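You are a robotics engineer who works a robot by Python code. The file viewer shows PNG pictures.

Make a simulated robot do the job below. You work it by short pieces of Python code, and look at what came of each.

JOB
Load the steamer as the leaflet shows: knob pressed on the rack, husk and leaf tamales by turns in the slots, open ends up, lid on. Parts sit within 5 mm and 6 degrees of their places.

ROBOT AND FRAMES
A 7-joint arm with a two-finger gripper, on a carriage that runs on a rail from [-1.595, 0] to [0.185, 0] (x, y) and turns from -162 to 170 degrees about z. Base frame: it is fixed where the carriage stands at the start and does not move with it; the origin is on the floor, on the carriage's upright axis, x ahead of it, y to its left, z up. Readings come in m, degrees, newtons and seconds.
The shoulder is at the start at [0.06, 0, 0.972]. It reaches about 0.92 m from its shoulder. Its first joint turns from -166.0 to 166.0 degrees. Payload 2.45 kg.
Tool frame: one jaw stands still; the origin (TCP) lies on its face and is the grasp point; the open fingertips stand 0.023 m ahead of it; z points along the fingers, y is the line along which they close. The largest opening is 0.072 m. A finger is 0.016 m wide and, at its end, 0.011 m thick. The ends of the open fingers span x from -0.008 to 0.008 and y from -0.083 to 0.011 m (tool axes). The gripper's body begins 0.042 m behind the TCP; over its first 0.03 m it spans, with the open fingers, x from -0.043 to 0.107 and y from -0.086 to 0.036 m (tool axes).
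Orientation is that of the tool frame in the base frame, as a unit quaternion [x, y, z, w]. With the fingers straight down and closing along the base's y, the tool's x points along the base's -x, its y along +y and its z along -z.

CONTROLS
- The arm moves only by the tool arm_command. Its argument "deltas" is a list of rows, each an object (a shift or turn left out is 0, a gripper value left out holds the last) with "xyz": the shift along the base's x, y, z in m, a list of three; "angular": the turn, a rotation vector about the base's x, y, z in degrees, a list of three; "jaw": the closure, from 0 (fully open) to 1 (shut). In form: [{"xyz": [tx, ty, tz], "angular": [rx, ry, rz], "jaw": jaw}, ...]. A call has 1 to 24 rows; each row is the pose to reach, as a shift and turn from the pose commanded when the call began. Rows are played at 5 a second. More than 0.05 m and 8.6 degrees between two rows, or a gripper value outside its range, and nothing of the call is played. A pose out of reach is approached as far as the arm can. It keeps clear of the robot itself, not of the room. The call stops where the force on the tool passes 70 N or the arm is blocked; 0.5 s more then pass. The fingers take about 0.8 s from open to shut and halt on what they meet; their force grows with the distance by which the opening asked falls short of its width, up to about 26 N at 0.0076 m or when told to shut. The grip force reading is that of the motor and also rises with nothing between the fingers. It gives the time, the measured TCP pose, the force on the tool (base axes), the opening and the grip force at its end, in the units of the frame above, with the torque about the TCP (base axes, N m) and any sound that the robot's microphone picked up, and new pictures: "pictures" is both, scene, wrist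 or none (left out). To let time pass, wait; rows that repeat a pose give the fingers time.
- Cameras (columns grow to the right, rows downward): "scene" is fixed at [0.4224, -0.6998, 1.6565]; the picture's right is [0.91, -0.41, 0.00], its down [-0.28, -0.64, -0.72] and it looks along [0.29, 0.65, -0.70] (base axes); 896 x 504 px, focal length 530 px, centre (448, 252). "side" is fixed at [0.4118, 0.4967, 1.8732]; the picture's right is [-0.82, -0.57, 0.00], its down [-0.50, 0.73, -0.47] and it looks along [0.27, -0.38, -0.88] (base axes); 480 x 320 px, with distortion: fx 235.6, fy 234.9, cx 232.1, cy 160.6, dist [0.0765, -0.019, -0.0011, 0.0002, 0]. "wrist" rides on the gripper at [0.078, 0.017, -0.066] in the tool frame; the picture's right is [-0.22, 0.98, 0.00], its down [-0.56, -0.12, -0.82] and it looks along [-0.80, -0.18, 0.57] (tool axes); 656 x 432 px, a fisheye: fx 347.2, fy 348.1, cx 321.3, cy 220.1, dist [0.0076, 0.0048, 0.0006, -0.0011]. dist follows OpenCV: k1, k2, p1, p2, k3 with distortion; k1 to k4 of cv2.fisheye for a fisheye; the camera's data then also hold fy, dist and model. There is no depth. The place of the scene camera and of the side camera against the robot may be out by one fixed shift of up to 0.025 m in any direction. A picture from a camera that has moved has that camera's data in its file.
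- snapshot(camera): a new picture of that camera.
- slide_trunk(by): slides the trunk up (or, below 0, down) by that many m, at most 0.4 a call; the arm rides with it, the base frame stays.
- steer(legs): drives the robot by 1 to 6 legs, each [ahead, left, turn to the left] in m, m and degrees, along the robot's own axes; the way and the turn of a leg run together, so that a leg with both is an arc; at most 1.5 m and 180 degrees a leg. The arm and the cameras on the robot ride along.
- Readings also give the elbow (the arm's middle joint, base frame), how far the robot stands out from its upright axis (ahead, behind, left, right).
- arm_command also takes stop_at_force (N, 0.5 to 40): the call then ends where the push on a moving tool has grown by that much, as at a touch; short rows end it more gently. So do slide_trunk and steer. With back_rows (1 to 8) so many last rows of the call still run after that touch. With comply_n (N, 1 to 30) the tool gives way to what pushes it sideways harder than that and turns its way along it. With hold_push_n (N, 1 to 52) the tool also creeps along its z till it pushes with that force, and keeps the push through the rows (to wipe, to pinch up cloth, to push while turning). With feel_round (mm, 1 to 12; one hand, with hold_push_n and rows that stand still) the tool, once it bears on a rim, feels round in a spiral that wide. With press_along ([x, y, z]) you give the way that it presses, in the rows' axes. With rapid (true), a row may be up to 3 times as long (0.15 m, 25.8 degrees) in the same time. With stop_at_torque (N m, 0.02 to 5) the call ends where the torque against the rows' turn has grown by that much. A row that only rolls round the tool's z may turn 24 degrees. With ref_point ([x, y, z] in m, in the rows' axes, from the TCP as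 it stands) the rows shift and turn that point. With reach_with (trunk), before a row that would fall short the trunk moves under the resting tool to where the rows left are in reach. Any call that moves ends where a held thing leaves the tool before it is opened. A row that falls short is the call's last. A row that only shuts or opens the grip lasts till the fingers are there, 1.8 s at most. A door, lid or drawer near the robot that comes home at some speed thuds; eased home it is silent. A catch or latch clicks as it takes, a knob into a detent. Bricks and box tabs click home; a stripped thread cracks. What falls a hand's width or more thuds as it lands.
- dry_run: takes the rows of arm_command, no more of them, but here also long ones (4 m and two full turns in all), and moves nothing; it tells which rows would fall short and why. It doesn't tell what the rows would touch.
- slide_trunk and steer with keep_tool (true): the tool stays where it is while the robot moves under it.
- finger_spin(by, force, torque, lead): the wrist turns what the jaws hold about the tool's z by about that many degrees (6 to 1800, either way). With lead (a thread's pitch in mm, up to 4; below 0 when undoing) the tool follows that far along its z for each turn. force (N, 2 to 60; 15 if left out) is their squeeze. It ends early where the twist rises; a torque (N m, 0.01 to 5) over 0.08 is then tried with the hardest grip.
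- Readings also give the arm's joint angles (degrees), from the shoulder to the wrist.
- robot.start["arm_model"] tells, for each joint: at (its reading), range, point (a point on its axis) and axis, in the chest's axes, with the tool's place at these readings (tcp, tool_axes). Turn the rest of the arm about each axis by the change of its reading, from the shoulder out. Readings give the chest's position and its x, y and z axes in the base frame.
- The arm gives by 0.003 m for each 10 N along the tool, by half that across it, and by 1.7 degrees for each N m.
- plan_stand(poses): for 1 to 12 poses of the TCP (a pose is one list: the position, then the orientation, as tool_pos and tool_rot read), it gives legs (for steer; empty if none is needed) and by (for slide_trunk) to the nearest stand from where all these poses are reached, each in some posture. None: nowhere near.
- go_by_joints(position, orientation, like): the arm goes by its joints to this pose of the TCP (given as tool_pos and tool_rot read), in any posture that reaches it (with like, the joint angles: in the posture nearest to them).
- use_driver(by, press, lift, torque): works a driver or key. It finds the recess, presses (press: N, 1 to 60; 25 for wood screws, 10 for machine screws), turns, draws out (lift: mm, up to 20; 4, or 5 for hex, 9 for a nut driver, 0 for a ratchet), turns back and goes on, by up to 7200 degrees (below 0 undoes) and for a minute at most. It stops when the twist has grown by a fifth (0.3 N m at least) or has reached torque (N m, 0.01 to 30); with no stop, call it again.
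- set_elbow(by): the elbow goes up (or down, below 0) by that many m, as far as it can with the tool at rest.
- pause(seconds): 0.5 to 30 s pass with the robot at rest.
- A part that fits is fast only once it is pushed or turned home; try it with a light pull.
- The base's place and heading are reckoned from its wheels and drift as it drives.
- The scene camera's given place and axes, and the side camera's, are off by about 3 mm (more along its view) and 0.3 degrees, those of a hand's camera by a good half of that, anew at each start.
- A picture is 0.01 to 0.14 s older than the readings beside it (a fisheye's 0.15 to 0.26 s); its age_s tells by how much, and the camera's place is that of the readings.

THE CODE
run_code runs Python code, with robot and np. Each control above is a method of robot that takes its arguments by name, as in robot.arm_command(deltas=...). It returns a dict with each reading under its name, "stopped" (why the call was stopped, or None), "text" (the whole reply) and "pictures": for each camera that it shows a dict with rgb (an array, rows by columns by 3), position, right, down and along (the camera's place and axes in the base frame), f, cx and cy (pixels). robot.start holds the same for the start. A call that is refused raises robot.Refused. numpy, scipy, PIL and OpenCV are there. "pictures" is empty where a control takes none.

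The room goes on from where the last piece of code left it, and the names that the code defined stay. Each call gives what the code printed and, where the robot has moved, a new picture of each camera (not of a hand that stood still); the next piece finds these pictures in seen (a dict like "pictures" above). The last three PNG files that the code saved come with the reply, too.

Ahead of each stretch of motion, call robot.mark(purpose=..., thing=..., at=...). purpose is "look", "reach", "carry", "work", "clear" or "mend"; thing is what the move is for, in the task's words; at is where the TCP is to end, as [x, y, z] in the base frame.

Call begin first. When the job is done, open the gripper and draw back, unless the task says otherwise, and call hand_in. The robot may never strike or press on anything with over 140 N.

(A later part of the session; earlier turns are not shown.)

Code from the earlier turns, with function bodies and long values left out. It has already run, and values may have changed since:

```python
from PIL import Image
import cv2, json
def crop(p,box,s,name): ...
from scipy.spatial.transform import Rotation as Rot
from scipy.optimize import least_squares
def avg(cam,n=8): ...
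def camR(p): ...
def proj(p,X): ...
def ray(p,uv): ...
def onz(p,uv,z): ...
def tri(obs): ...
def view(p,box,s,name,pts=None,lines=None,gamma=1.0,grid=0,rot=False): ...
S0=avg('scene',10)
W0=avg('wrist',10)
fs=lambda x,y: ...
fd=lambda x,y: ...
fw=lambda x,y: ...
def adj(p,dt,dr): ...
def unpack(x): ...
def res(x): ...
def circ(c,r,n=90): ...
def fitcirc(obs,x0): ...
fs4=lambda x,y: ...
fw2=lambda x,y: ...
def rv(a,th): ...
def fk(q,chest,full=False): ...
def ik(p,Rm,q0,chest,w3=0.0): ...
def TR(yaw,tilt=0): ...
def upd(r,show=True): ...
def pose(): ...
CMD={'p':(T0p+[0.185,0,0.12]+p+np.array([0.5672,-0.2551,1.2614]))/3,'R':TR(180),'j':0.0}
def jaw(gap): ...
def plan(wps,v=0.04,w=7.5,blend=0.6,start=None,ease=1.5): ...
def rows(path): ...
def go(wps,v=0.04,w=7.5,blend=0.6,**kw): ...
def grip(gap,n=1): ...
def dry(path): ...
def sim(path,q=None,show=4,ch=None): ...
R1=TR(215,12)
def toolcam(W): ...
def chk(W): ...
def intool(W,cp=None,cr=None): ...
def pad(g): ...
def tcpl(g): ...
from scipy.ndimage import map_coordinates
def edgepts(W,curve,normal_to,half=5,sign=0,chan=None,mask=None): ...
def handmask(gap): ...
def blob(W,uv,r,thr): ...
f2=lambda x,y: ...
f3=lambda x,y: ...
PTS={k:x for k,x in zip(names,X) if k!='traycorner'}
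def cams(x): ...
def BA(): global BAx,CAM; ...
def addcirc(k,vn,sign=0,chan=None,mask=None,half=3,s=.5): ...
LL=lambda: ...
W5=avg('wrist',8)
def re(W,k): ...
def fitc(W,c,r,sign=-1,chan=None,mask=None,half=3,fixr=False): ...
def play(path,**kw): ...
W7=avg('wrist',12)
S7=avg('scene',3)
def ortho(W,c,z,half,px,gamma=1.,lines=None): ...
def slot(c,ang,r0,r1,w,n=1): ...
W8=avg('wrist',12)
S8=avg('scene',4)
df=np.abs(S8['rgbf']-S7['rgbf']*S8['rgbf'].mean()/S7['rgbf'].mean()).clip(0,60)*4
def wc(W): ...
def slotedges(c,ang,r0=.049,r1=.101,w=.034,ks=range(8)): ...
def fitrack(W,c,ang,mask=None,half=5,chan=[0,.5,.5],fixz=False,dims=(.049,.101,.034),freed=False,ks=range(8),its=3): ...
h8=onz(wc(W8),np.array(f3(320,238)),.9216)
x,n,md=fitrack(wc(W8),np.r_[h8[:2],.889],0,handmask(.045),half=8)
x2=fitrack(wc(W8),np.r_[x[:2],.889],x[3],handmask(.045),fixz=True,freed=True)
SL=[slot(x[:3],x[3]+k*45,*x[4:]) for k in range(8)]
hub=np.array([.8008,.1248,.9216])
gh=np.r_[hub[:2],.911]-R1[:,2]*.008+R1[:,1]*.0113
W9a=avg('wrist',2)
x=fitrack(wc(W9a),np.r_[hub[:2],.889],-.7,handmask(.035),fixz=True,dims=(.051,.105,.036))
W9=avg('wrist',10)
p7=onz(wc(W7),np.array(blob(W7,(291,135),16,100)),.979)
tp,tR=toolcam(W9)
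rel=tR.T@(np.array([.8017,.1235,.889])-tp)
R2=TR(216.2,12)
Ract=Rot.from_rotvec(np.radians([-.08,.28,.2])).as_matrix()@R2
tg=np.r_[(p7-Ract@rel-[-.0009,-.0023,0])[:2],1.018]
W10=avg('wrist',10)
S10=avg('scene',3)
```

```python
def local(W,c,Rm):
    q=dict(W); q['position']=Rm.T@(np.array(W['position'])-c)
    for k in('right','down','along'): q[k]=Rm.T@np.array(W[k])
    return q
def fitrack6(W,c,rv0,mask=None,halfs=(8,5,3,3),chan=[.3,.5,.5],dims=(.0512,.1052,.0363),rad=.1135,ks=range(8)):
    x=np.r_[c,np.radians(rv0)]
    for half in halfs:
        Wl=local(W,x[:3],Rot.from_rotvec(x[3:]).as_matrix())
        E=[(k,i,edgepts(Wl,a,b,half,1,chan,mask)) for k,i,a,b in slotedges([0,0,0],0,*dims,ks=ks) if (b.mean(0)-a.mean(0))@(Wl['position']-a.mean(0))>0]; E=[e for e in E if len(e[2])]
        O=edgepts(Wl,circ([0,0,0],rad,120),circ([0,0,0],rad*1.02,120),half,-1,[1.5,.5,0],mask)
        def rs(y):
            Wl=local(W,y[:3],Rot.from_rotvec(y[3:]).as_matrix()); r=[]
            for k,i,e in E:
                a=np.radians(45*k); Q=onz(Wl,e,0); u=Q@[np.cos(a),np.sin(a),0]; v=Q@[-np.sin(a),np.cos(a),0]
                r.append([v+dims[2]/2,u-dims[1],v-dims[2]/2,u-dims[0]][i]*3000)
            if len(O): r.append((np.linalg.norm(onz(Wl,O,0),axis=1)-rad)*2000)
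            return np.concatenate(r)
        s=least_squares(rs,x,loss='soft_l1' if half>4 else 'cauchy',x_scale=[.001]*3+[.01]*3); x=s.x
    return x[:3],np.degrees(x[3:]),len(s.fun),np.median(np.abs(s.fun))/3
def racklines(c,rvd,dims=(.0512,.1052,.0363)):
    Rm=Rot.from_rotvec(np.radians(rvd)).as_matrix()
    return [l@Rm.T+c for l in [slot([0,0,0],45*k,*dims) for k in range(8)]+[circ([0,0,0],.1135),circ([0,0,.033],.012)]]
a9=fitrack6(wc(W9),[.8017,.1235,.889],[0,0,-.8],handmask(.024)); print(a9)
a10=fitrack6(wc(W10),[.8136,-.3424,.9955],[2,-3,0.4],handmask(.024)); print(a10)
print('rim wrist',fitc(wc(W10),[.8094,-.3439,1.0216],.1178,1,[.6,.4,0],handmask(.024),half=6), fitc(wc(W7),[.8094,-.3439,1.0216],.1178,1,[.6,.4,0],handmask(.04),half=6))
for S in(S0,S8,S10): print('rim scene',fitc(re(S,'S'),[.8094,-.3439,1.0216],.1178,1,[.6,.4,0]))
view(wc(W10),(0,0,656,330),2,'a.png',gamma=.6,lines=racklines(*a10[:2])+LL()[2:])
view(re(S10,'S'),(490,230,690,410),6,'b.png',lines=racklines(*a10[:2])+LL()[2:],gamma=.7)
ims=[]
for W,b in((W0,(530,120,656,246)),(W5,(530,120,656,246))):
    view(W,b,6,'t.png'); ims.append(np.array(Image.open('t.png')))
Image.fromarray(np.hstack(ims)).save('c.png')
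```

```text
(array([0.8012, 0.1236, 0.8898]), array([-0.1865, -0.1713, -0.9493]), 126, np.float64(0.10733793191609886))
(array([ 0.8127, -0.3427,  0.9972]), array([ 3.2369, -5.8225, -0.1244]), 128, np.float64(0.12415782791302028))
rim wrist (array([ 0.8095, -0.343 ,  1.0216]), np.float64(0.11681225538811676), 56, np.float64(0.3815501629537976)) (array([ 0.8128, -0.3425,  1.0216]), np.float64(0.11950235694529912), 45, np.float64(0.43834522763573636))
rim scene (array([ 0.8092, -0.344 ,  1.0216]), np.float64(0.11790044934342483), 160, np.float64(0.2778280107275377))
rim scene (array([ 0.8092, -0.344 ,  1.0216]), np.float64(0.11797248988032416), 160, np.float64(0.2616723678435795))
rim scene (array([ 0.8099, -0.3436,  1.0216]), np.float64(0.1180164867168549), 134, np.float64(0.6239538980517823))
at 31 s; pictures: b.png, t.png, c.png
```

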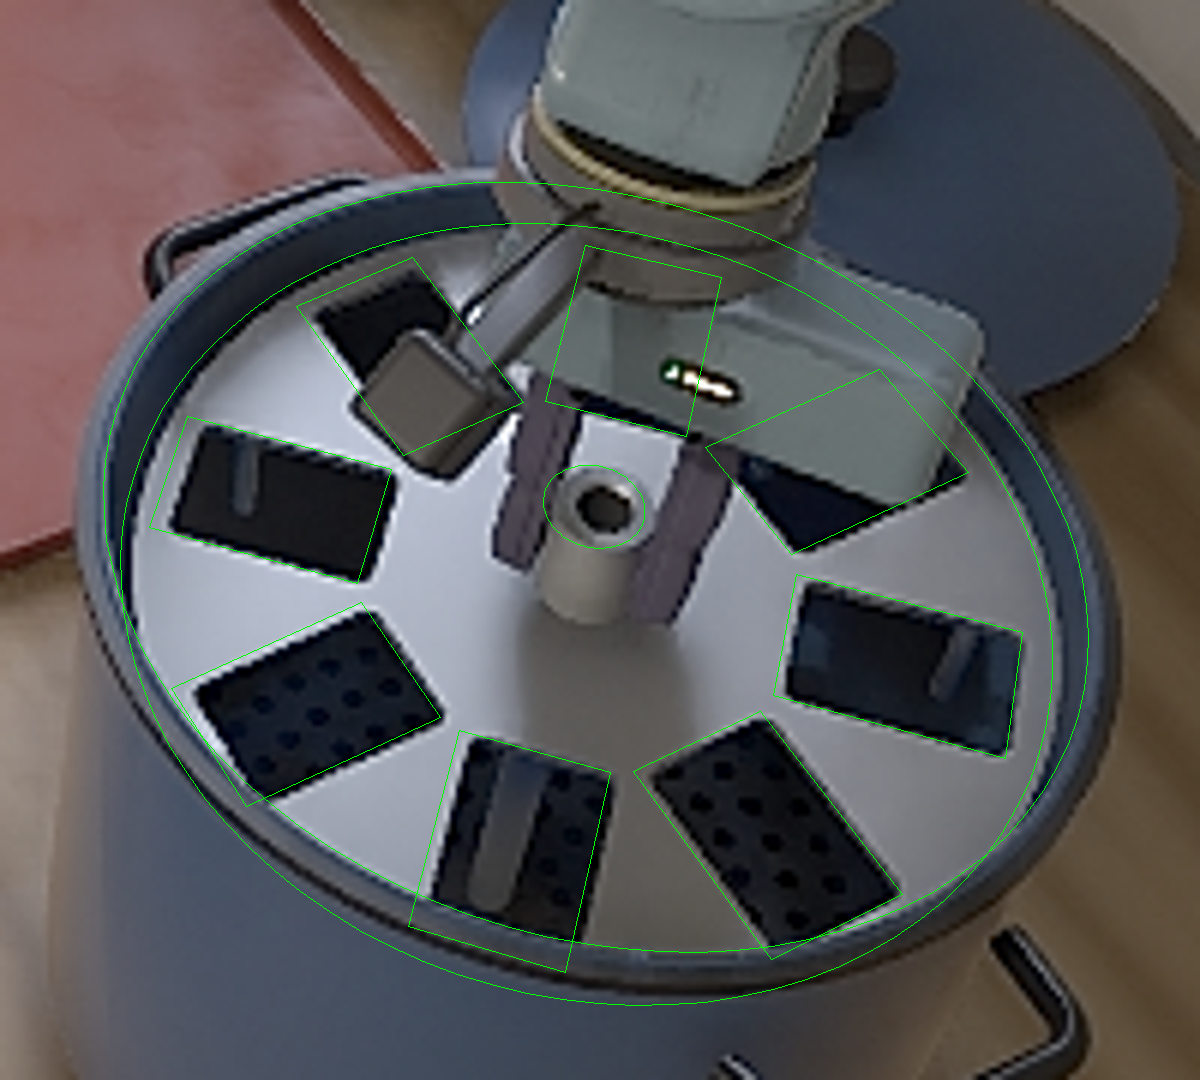

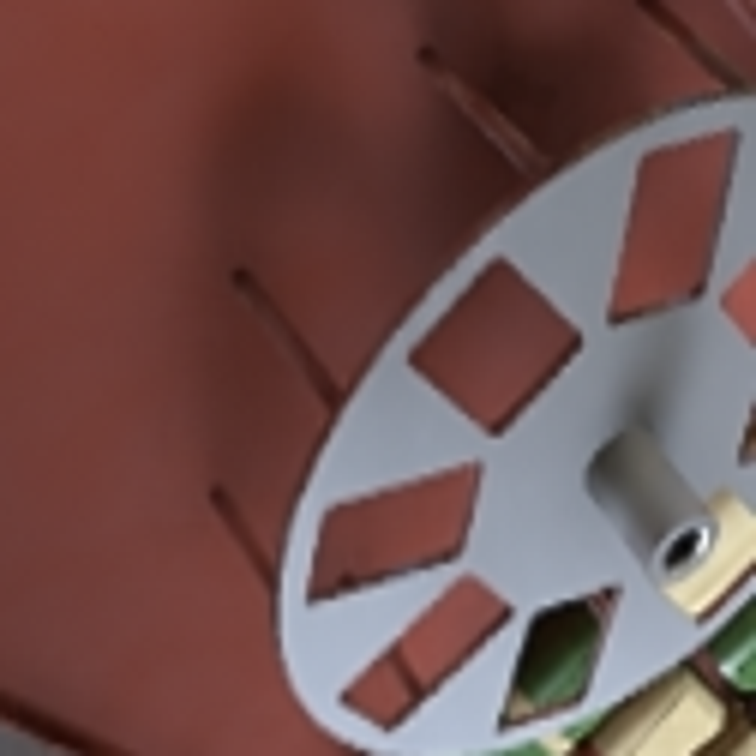

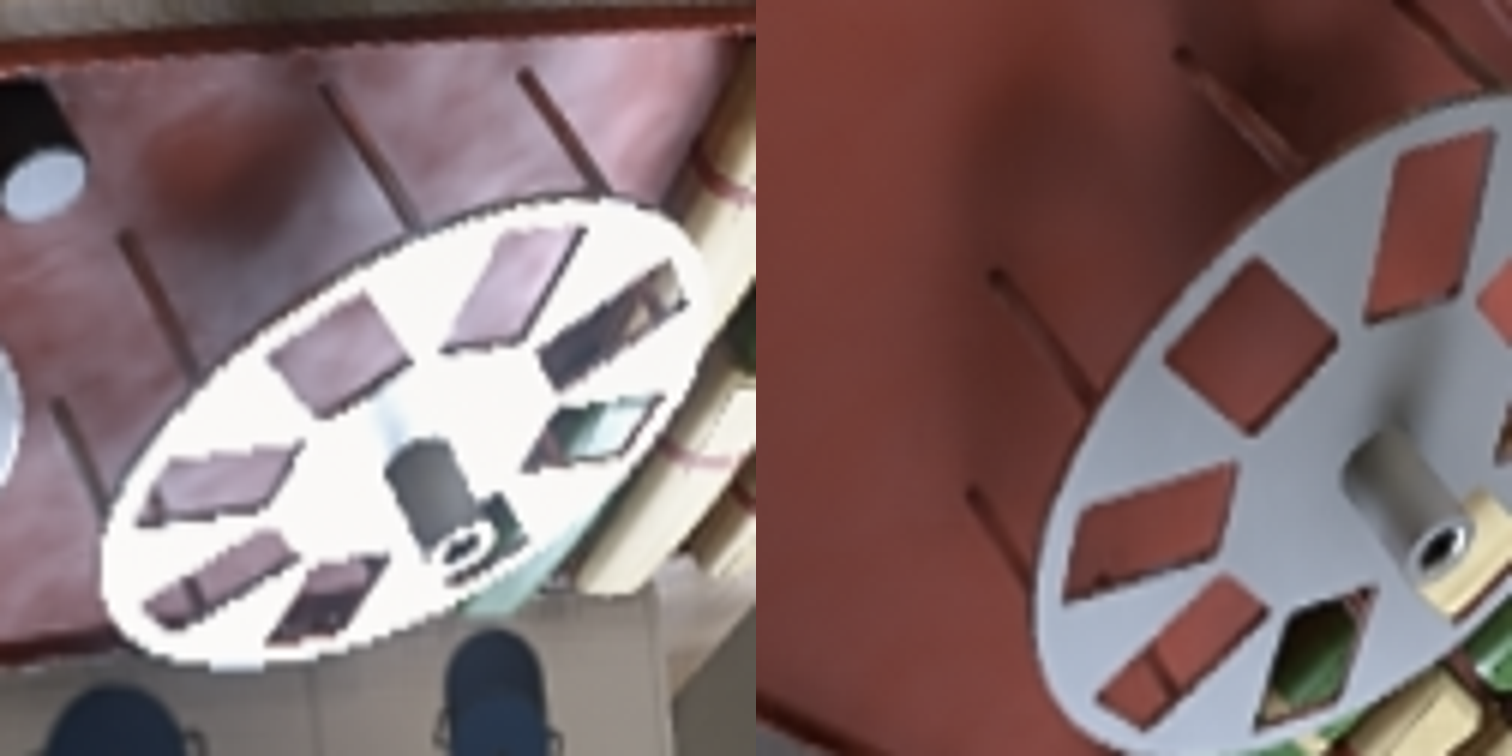

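```python
c0=[.8107,-.3453]
def holes(W,z=.857,g=.5):
    im=ortho(W,c0,z,.125,.00025,g); gr=im.astype(np.float32).mean(2)
    dog=cv2.GaussianBlur(gr,(0,0),14)-cv2.GaussianBlur(gr,(0,0),6)
    from scipy.ndimage import maximum_filter
    yy,xx=np.nonzero((dog==maximum_filter(dog,25))&(dog>3))
    return im,np.c_[c0[0]-(yy-499.5)*.00025,c0[1]-(xx-499.5)*.00025],np.c_[xx,yy]
i7,h7,u7=holes(wc(W7)); i10,h10,u10=holes(wc(W10))
for u in u7: cv2.circle(i10,(int(u[0]),int(u[1])),2,(0,255,0),-1); cv2.circle(i7,(int(u[0]),int(u[1])),2,(0,255,0),-1)
Image.fromarray(np.hstack([i7,i10])[:800]).save('a.png')
aS=fitrack6(re(S10,'S'),a10[0]+[.0015,-.0018,0],a10[1],lambda a:a[1]>322-(620-a[0])*.25 and a[1]<383,halfs=(2,2,2)); print(aS)
ims=[]
for S in(S8,S10):
    view(re(S,'S'),(550,300,620,395),10,'t.png',gamma=.6,pts=[PTS['post2'],np.r_[c0,.857]],grid=10); ims.append(np.array(Image.open('t.png')))
Image.fromarray(np.hstack(ims)).save('b.png')
import os; os.remove('t.png')
for a in(a10,aS): print(a[0]+Rot.from_rotvec(np.radians(a[1])).apply([0,0,-.018]))
print(onz(CAM['S'],np.array(blob(S8,(583,335),6,150)),.979))
```

```text
(array([ 0.8175, -0.3417,  0.9922]), array([ 3.0371, -5.6736, -0.1745]), 102, np.float64(0.2753979608662386))
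[ 0.8145 -0.3416  0.9794]
[ 0.8193 -0.3408  0.9743]
[ 0.8117 -0.3443  0.979 ]
at 31 s; pictures: a.png, b.png
```

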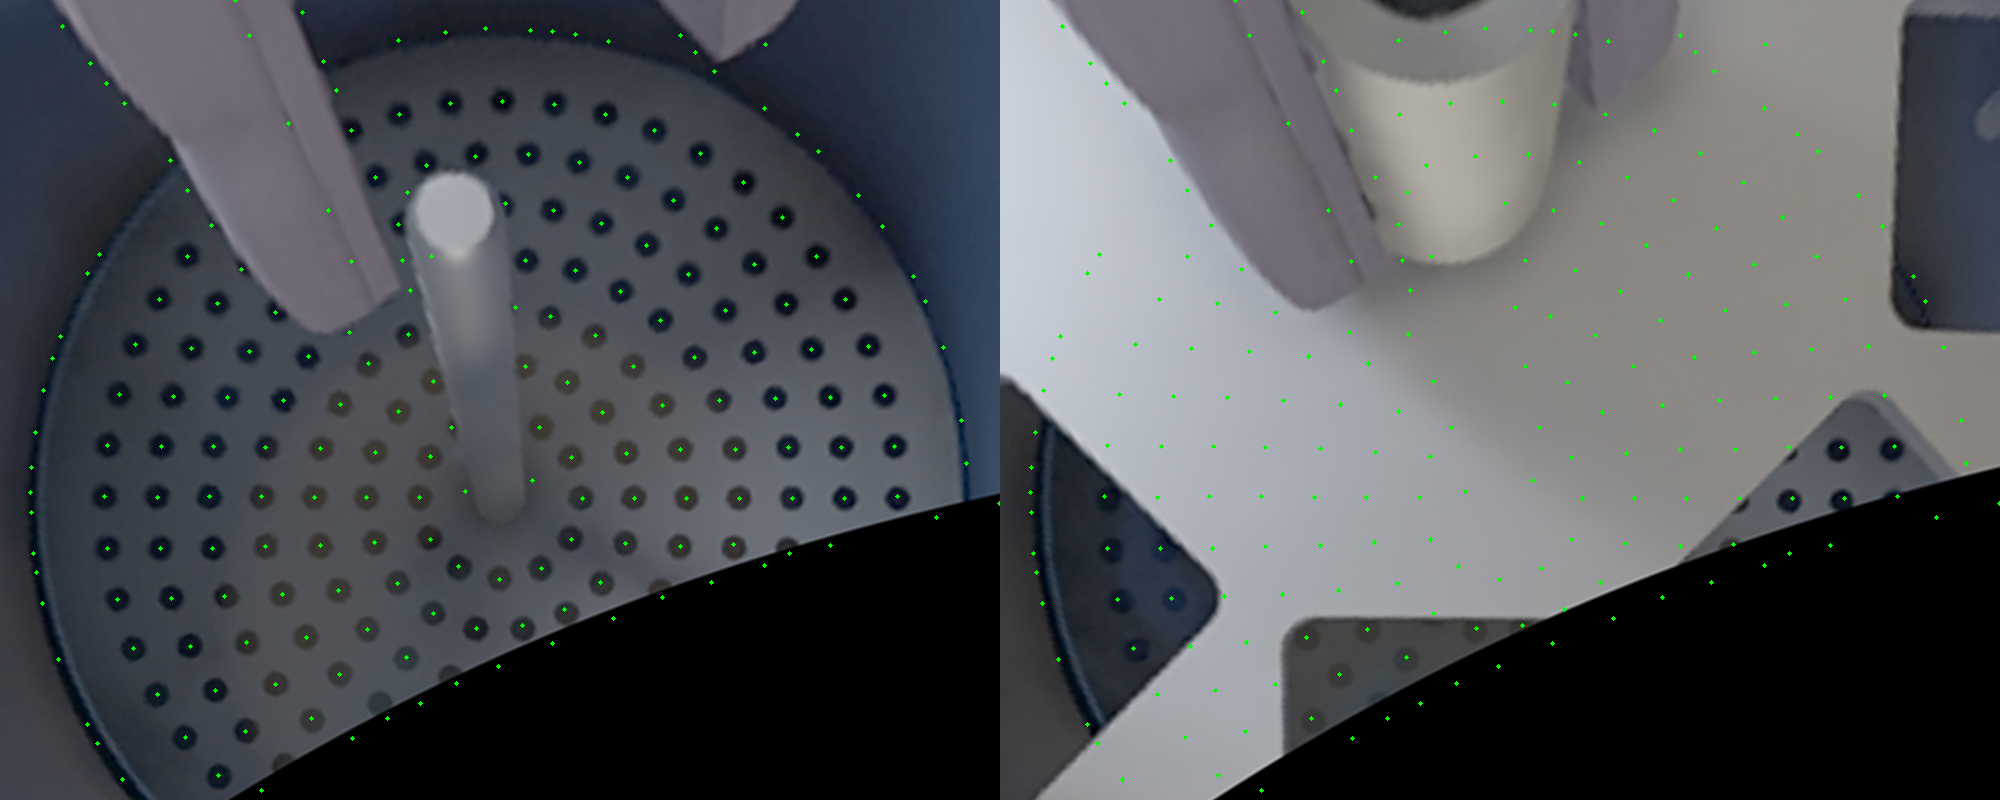

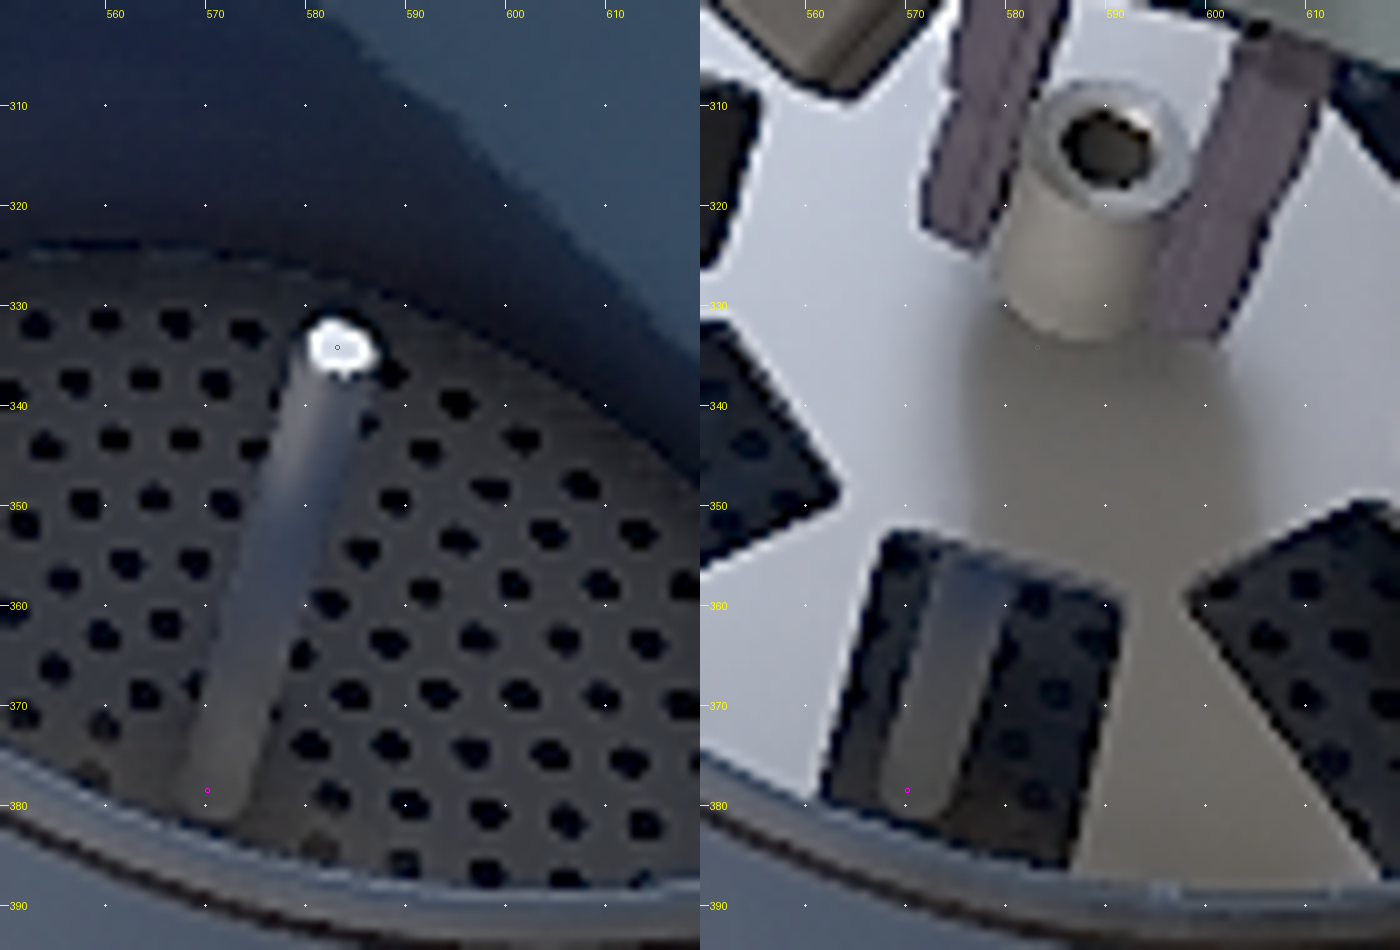

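```python
def inhand(W,a):
    tp,tR=toolcam(W); return tR.T@(a[0]-tp), tR.T@Rot.from_rotvec(np.radians(a[1])).as_matrix()
relp,relR=inhand(W10,a10)
Rerr=Rot.from_rotvec(np.radians([-.08,.27,.2])).as_matrix()
Rt=Rot.from_rotvec(np.radians([-.1,-.1,.3])).as_matrix()@relR.T; R3=Rerr.T@Rt
postW=np.array([.8110,-.3447])
tg=np.r_[postW,1.002]-Rt@relp-[0,-.002,.001]; print(tg,R3[:,2])
robot.mark(purpose='mend',thing='rack',at=[float(a) for a in tg])
go([(CMD['p']+[0,0,.011],),(tg,R3)],v=.008,w=3,blend=.3)
W11=avg('wrist',10); chk(W11); S11=avg('scene',3)
a11=fitrack6(wc(W11),np.r_[postW,1.002],[0,0,.3],handmask(.024)); print(a11)
def plateshift(W):
    im,h,u=holes(wc(W)); good=np.linalg.norm(h7-c0,axis=1)<.103
    d=h[:,None]-h7[good][None]; n=np.linalg.norm(d,axis=2); i=n.argmin(1); m=n.min(1)<.003; dd=d[np.arange(len(h)),i][m]
    for q in u7: cv2.circle(im,(int(q[0]),int(q[1])),2,(0,255,0),-1)
    Image.fromarray(im).save('a.png'); return np.median(dd,0),len(dd),dd.std(0)
print(plateshift(W11))
```

```text
[ 0.8065 -0.3318  1.03  ] [-0.2586 -0.1885 -0.9474]
t 31.9 p [ 0.8054 -0.3307  1.0296] z [-0.257 -0.187 -0.948] x [-0.762 -0.564  0.317] F [0.0, 0.7, -1.5] T [0.03, 0.01, 0.0] gap 0.0234 25.6 q [19.2, 58.1, -17.0, 53.2, -30.1, 92.9, -92.8] chest [0.1819, -0.0001, 1.0918]  
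   >> joints allow a turn about the tool's z of: [340.0, -90.0]
   err mm [-1.1  1.1 -0.4] deg [ 0.15 -0.1   0.11]
cam-derived err [ 0.5 -0.7  0.2] [ 0.12 -0.16  0.06]
(array([ 0.8116, -0.3432,  1.0012]), array([ 0.0991, -0.5179,  0.1502]), 128, np.float64(0.11691087501347619))
(array([-0.001 , -0.0005]), 16, array([0.0016, 0.0011]))
at 32 s; pictures: scene, wrist, side, a.png
```

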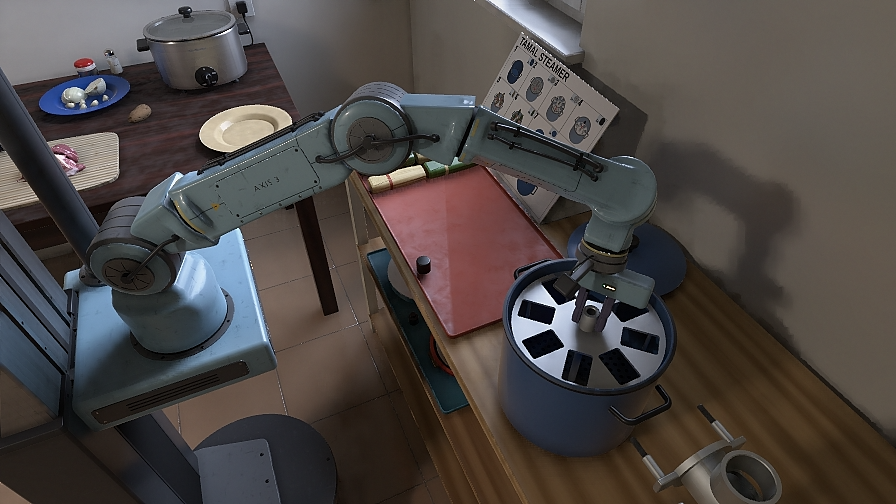

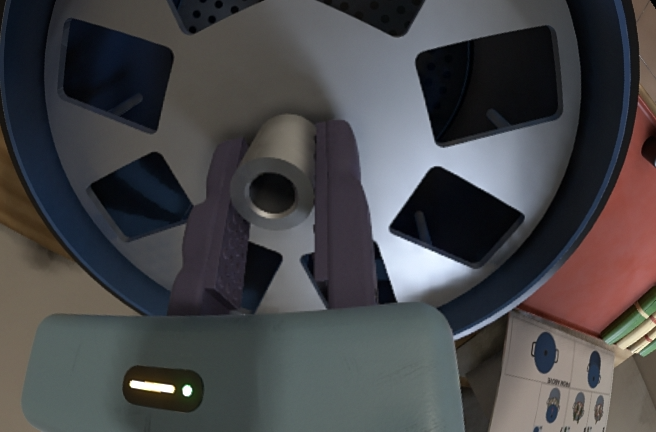

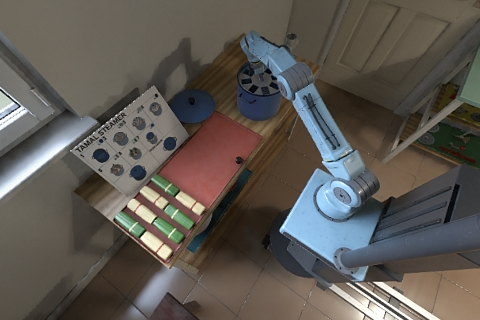

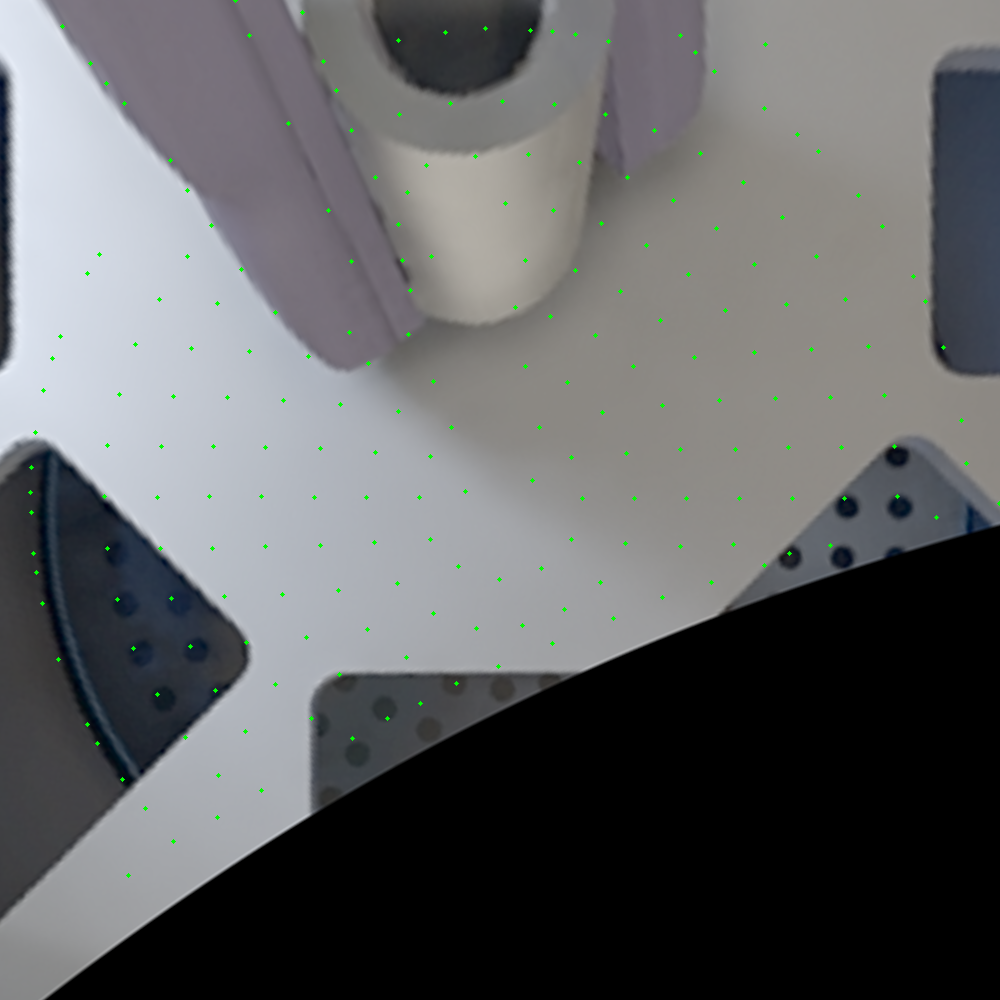

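```python
def shift2(A,B,box,rng=2.0):
    a=A['rgbf'].mean(2); b=B['rgbf'].mean(2); yy,xx=np.mgrid[box[1]:box[3],box[0]:box[2]]
    hp=lambda g:cv2.GaussianBlur(g,(0,0),.7)-cv2.GaussianBlur(g,(0,0),2)
    a=hp(a); b=hp(b); t=b[yy,xx]; best=None
    for dx in np.arange(-rng,rng+.01,.1):
        for dy in np.arange(-rng,rng+.01,.1):
            s=map_coordinates(a,[yy-dy,xx-dx],order=1); c=np.corrcoef(s.ravel(),t.ravel())[0,1]
            if best is None or c>best[0]: best=(round(c,2),round(dx,1),round(dy,1))
    return best
for S in(S10,S11): print('pot handle',shift2(S8,S,(600,380,675,430)),'post',shift2(S8,S,(569,361,584,378)))
aS=fitrack6(re(S11,'S'),a11[0]+[.0015,-.0018,0],a11[1],lambda a:a[1]>322-(620-a[0])*.25 and a[1]<383,halfs=(2,2,2)); print(aS, onz(CAM['S'],proj(CAM['S'],aS[0]),1.0012))
for W,g in((W7,.04),(W10,.024),(W11,.024)): print('rim',fitc(wc(W),[.8104,-.3439,1.0216],.1185,1,[.6,.4,0],handmask(g),half=5))
view(wc(W11),(0,0,656,350),2,'a.png',gamma=.5,lines=racklines(*a11[:2])+LL()[2:])
view(wc(W7),(0,0,656,350),2,'b.png',gamma=.5,lines=LL()[2:])
view(re(S11,'S'),(490,230,690,410),6,'c.png',lines=racklines(*a11[:2])+LL()[2:],gamma=.7)
```

```text
pot handle (np.float64(0.66), np.float64(-0.2), np.float64(-0.5)) post (np.float64(0.65), np.float64(0.0), np.float64(0.4))
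pot handle (np.float64(0.63), np.float64(0.0), np.float64(-0.3)) post (np.float64(0.66), np.float64(0.1), np.float64(0.4))
(array([ 0.8153, -0.3419,  0.9965]), array([-0.3702,  0.235 ,  0.1807]), 123, np.float64(0.2650043207128953)) [ 0.8124 -0.3445  1.0012]
rim (array([ 0.8104, -0.3441,  1.0216]), np.float64(0.11930657213277152), 43, np.float64(0.1629710793075237))
rim (array([ 0.8093, -0.343 ,  1.0216]), np.float64(0.11678746208166428), 56, np.float64(0.27891605240380757))
rim (array([ 0.8077, -0.3448,  1.0216]), np.float64(0.11644153042894712), 62, np.float64(0.16016985345203294))
at 32 s; pictures: a.png, b.png, c.png
```

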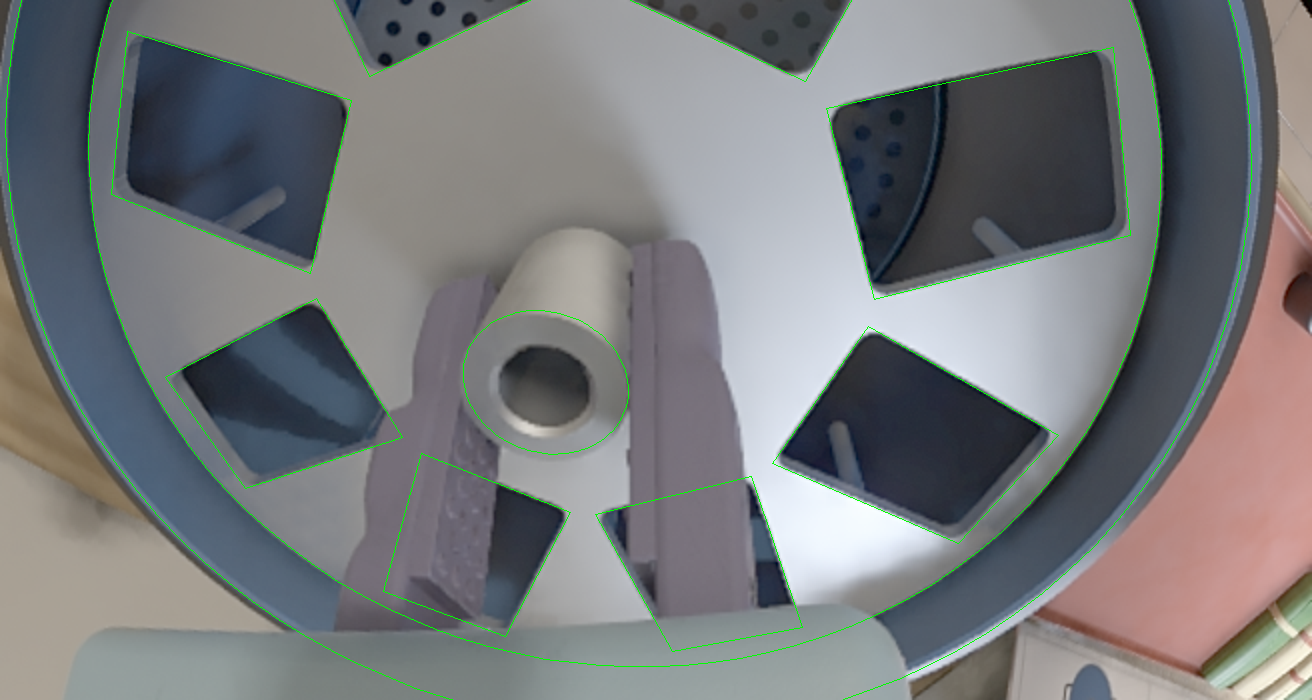

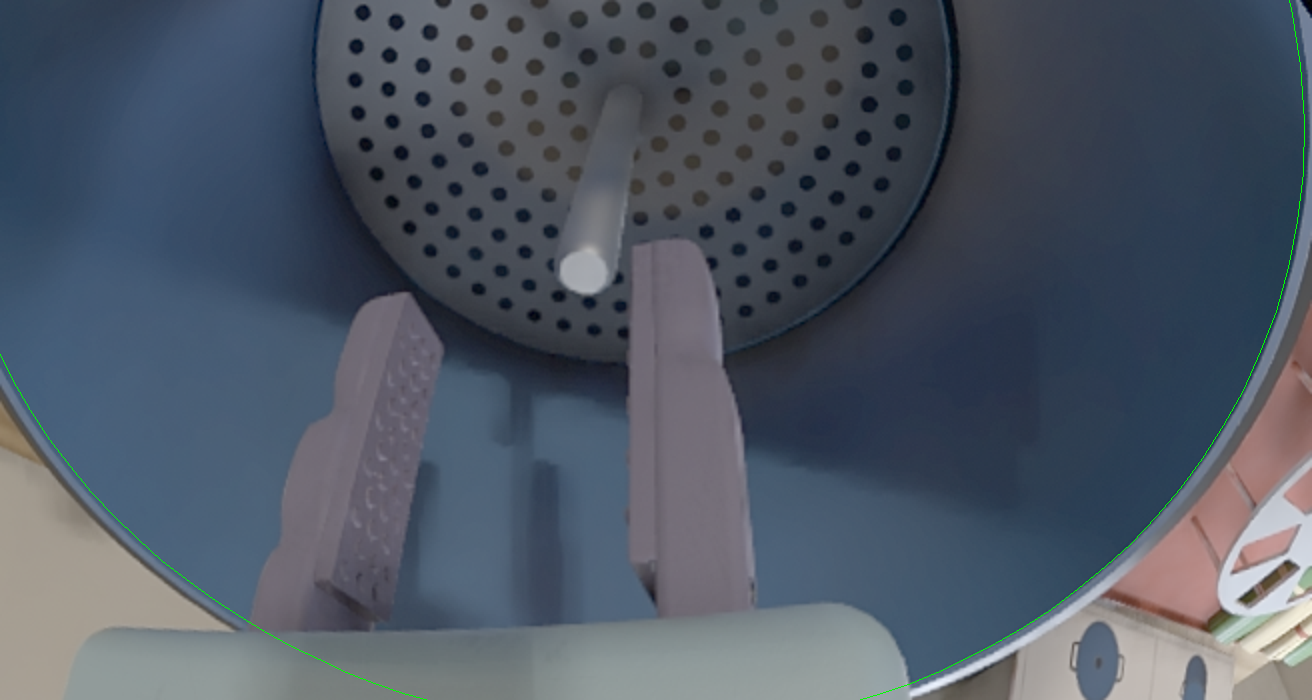

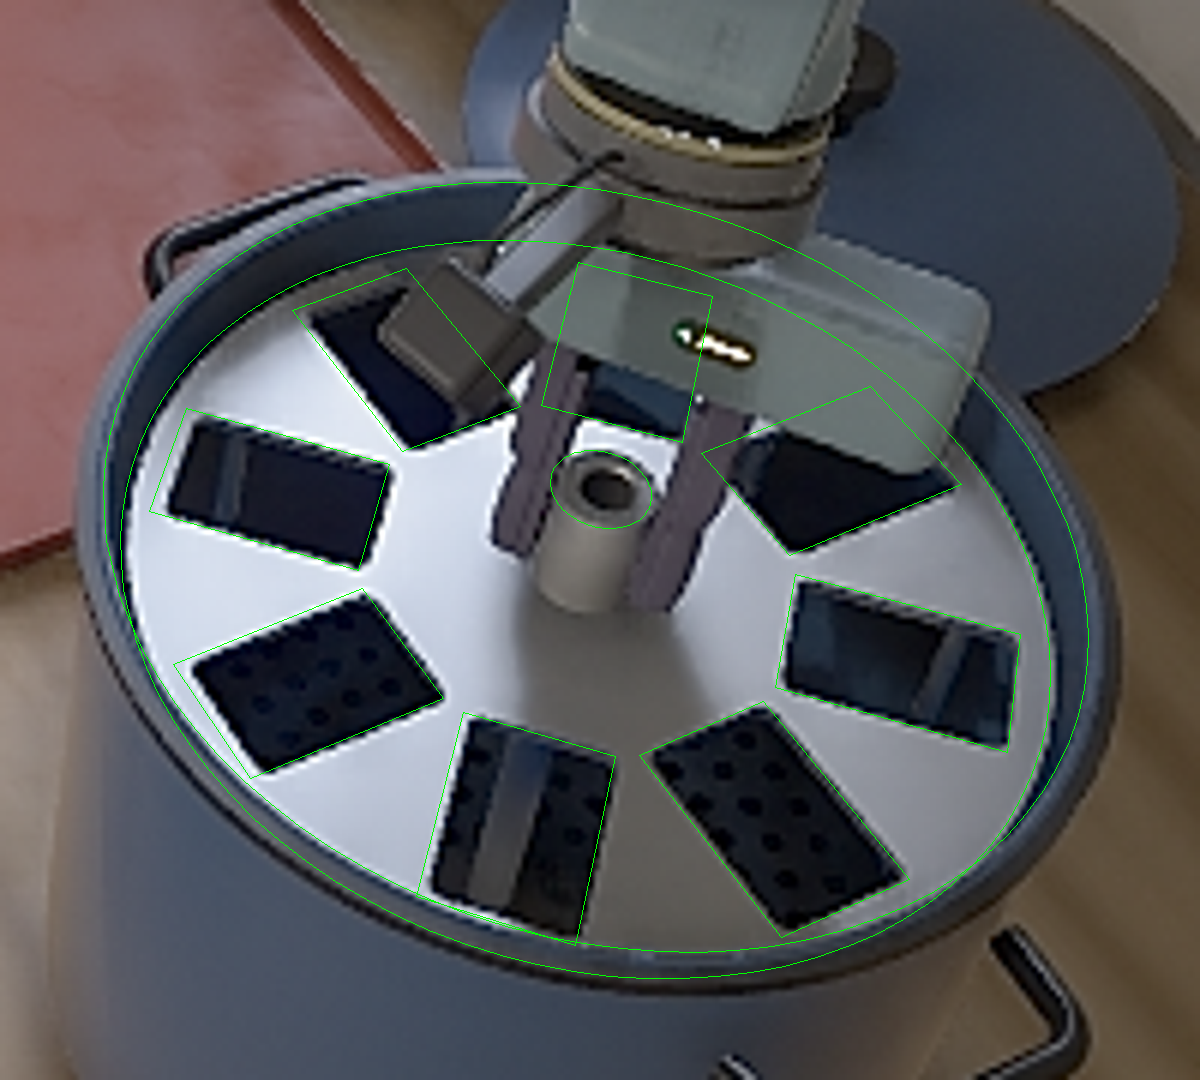

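```python
t3=CMD['p']+[-.0014,-.0018,0]
robot.mark(purpose='carry',thing='rack',at=[float(t3[0]),float(t3[1]),.953])
r=go([(t3+[0,0,-.002],),(np.r_[t3[:2],.942],)],v=.005,blend=.1,stop_at_force=3)
W12=avg('wrist',10); chk(W12)
tp,tR=toolcam(W12); a12=fitrack6(wc(W12),tp+tR@relp,[0,0,.3],handmask(.024)); print(a12)
view(wc(W12),(0,0,656,350),2,'a.png',gamma=.5,lines=racklines(*a12[:2]))
```

```text
t 36.2 p [ 0.8046 -0.3331  0.9527] z [-0.261 -0.192 -0.946] x [-0.763 -0.56   0.324] F [-0.1, 0.5, -1.8] T [0.01, 0.02, 0.01] gap 0.0234 26.2 q [19.5, 62.9, -15.7, 56.8, -26.9, 82.3, -86.5] chest [0.1817, -0.0001, 1.0918] STOP stopped in row 19: the force on the tool changed by as much as was asked; the commanded pose now lies on the row's line, as far along as the tool got
   >> joints allow a turn about the tool's z of: [340.0, -100.0]
   >> stopped in row 19: the force on the tool changed by as much as was asked; the commanded pose now lies on the row's line, as far along as the tool got
cam-derived err [ 0.5 -0.4 -0.4] [-0.24  0.11  0.05]
(array([ 0.81  , -0.3449,  0.9238]), array([-0.2758, -0.1604,  0.0995]), 127, np.float64(0.12216360094321684))
at 36 s; pictures: scene, wrist, side, a.png
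```

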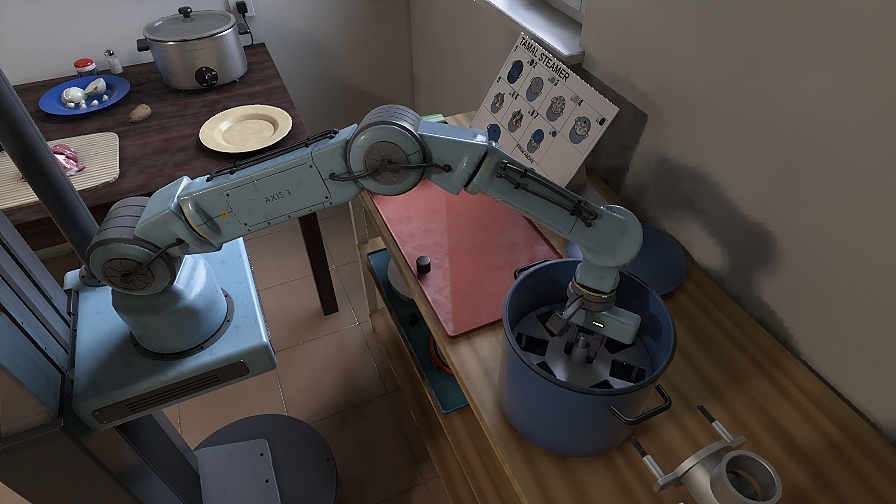

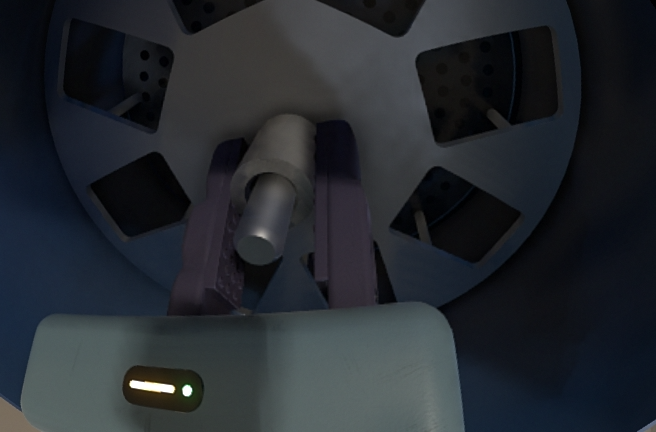

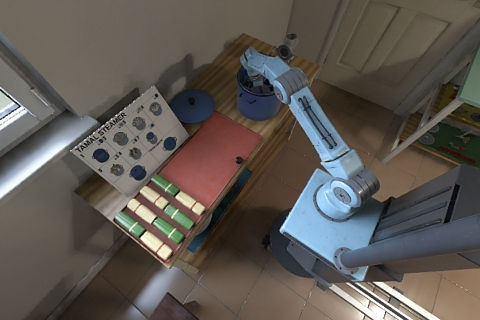

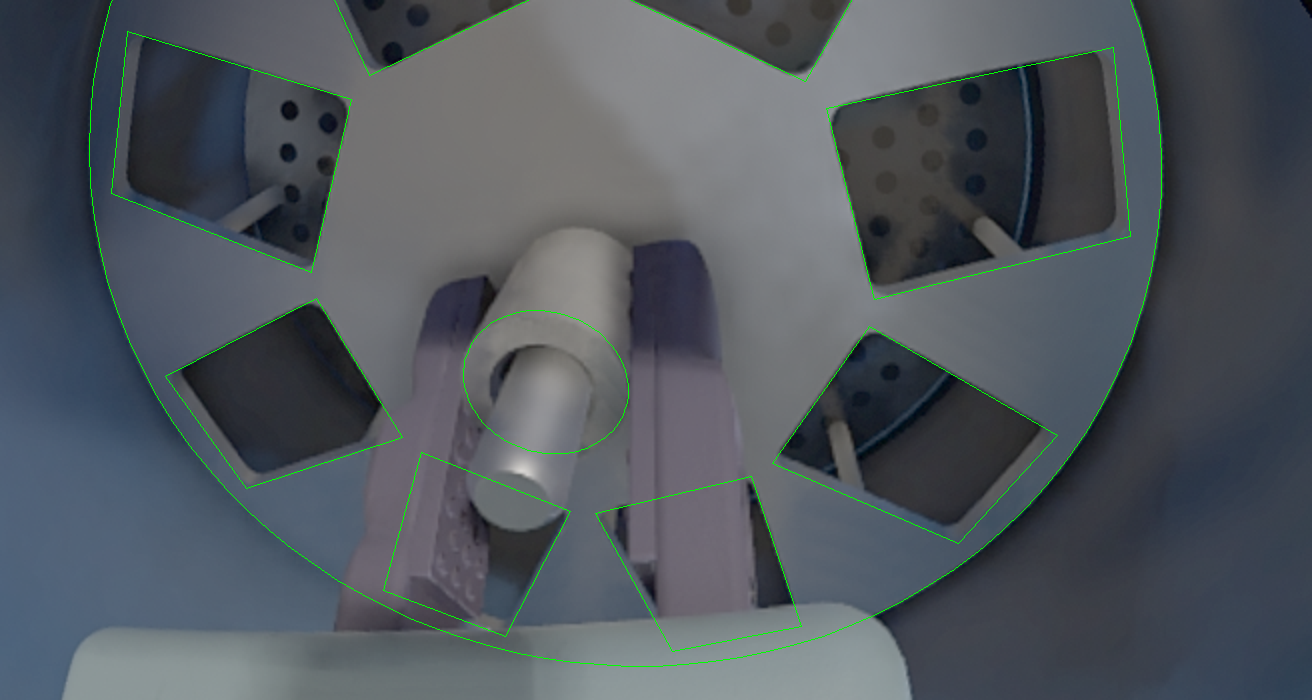

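```python
p0=CMD['p'].copy(); Rr=CMD['R']
robot.mark(purpose='clear',thing='rack',at=[.80,-.32,1.07])
play([(p0+[0,0,-.0005],Rr,1.0),(p0+[0,0,-.0005],Rr,jaw(.036))])
knob=np.array([.695,.0255,.848])
pre=knob+R1[:,1]*0.019+[0,0,.04]
go([(p0+Rr[:,1]*.004+[0,0,.005],Rr,.04),(p0+Rr[:,1]*.004+[0,0,.05],Rr,.042)],v=.02,blend=.15)
W13=avg('wrist',10); chk(W13)
robot.mark(purpose='reach',thing='knob',at=[.688,.038,.85])
go([([.80,-.32,1.07],R1),([.74,-.15,1.075],),(pre+[0,-.015,.06],R1,.05),(pre,R1,.05)])
W14=avg('wrist',10); chk(W14); S14=avg('scene',3); D14=avg('side',3)
view(wc(W14),(180,40,380,220),5,'a.png',gamma=.6,lines=[circ(PTS['knobtop'],.014),circ(PTS['knobtop']-[0,0,.025],.014)],grid=20)
a13=fitrack6(wc(W13),a12[0],[0,0,.3],handmask(.042),halfs=(4,3,3)); print(a13)
view(wc(W13),(0,0,656,350),2,'b.png',gamma=.5,lines=racklines(*a13[:2]))
```

```text
t 36.8 p [ 0.8045 -0.333   0.9529] z [-0.259 -0.191 -0.947] x [-0.763 -0.56   0.322] F [0.0, 1.0, -0.3] T [0.0, 0.01, -0.02] gap 0.0355 0.1 q [19.6, 63.0, -15.6, 56.8, -26.9, 82.4, -86.5] chest [0.1816, -0.0001, 1.0919]  
   >> joints allow a turn about the tool's z of: [340.0, -100.0]
   err mm [-0.6  0.6  0.2] deg [-0.17  0.03 -0.08]
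t 38.2 p [ 0.8016 -0.3292  1.0022] z [-0.259 -0.193 -0.947] x [-0.762 -0.561  0.323] F [-0.1, -0.2, -0.6] T [0.04, -0.03, 0.02] gap 0.0415 0.1 q [19.1, 58.9, -16.2, 56.3, -29.0, 87.8, -89.6] chest [0.1816, -0.0001, 1.0918]  
   >> joints allow a turn about the tool's z of: [340.0, -90.0]
   err mm [-1.1  1.2 -1. ] deg [-0.26  0.    0.04]
cam-derived err [ 0.4 -1.7  0.3] [-0.12  0.08 -0.  ]
t 41.6 p [0.6837 0.0403 0.8872] z [-0.175 -0.118 -0.977] x [-0.799 -0.563  0.211] F [0.2, 0.0, -0.6] T [0.04, 0.01, -0.03] gap 0.0504 0.1 q [-14.2, 46.0, -9.1, 111.5, -8.3, 39.2, -39.5] chest [0.1817, -0.0001, 1.0923]  
   >> joints allow a turn about the tool's z of: [330.0, -170.0]
   err mm [-0.4 -0.8 -0.8] deg [0.09 0.31 0.09]
cam-derived err [-0.4 -1.8 -0.7] [0.02 0.39 0.04]
(array([ 0.8094, -0.3467,  0.9245]), array([-0.289 , -0.027 ,  0.0713]), 135, np.float64(0.11421723166708114))
at 42 s; pictures: scene, wrist, side, a.png, b.png
```

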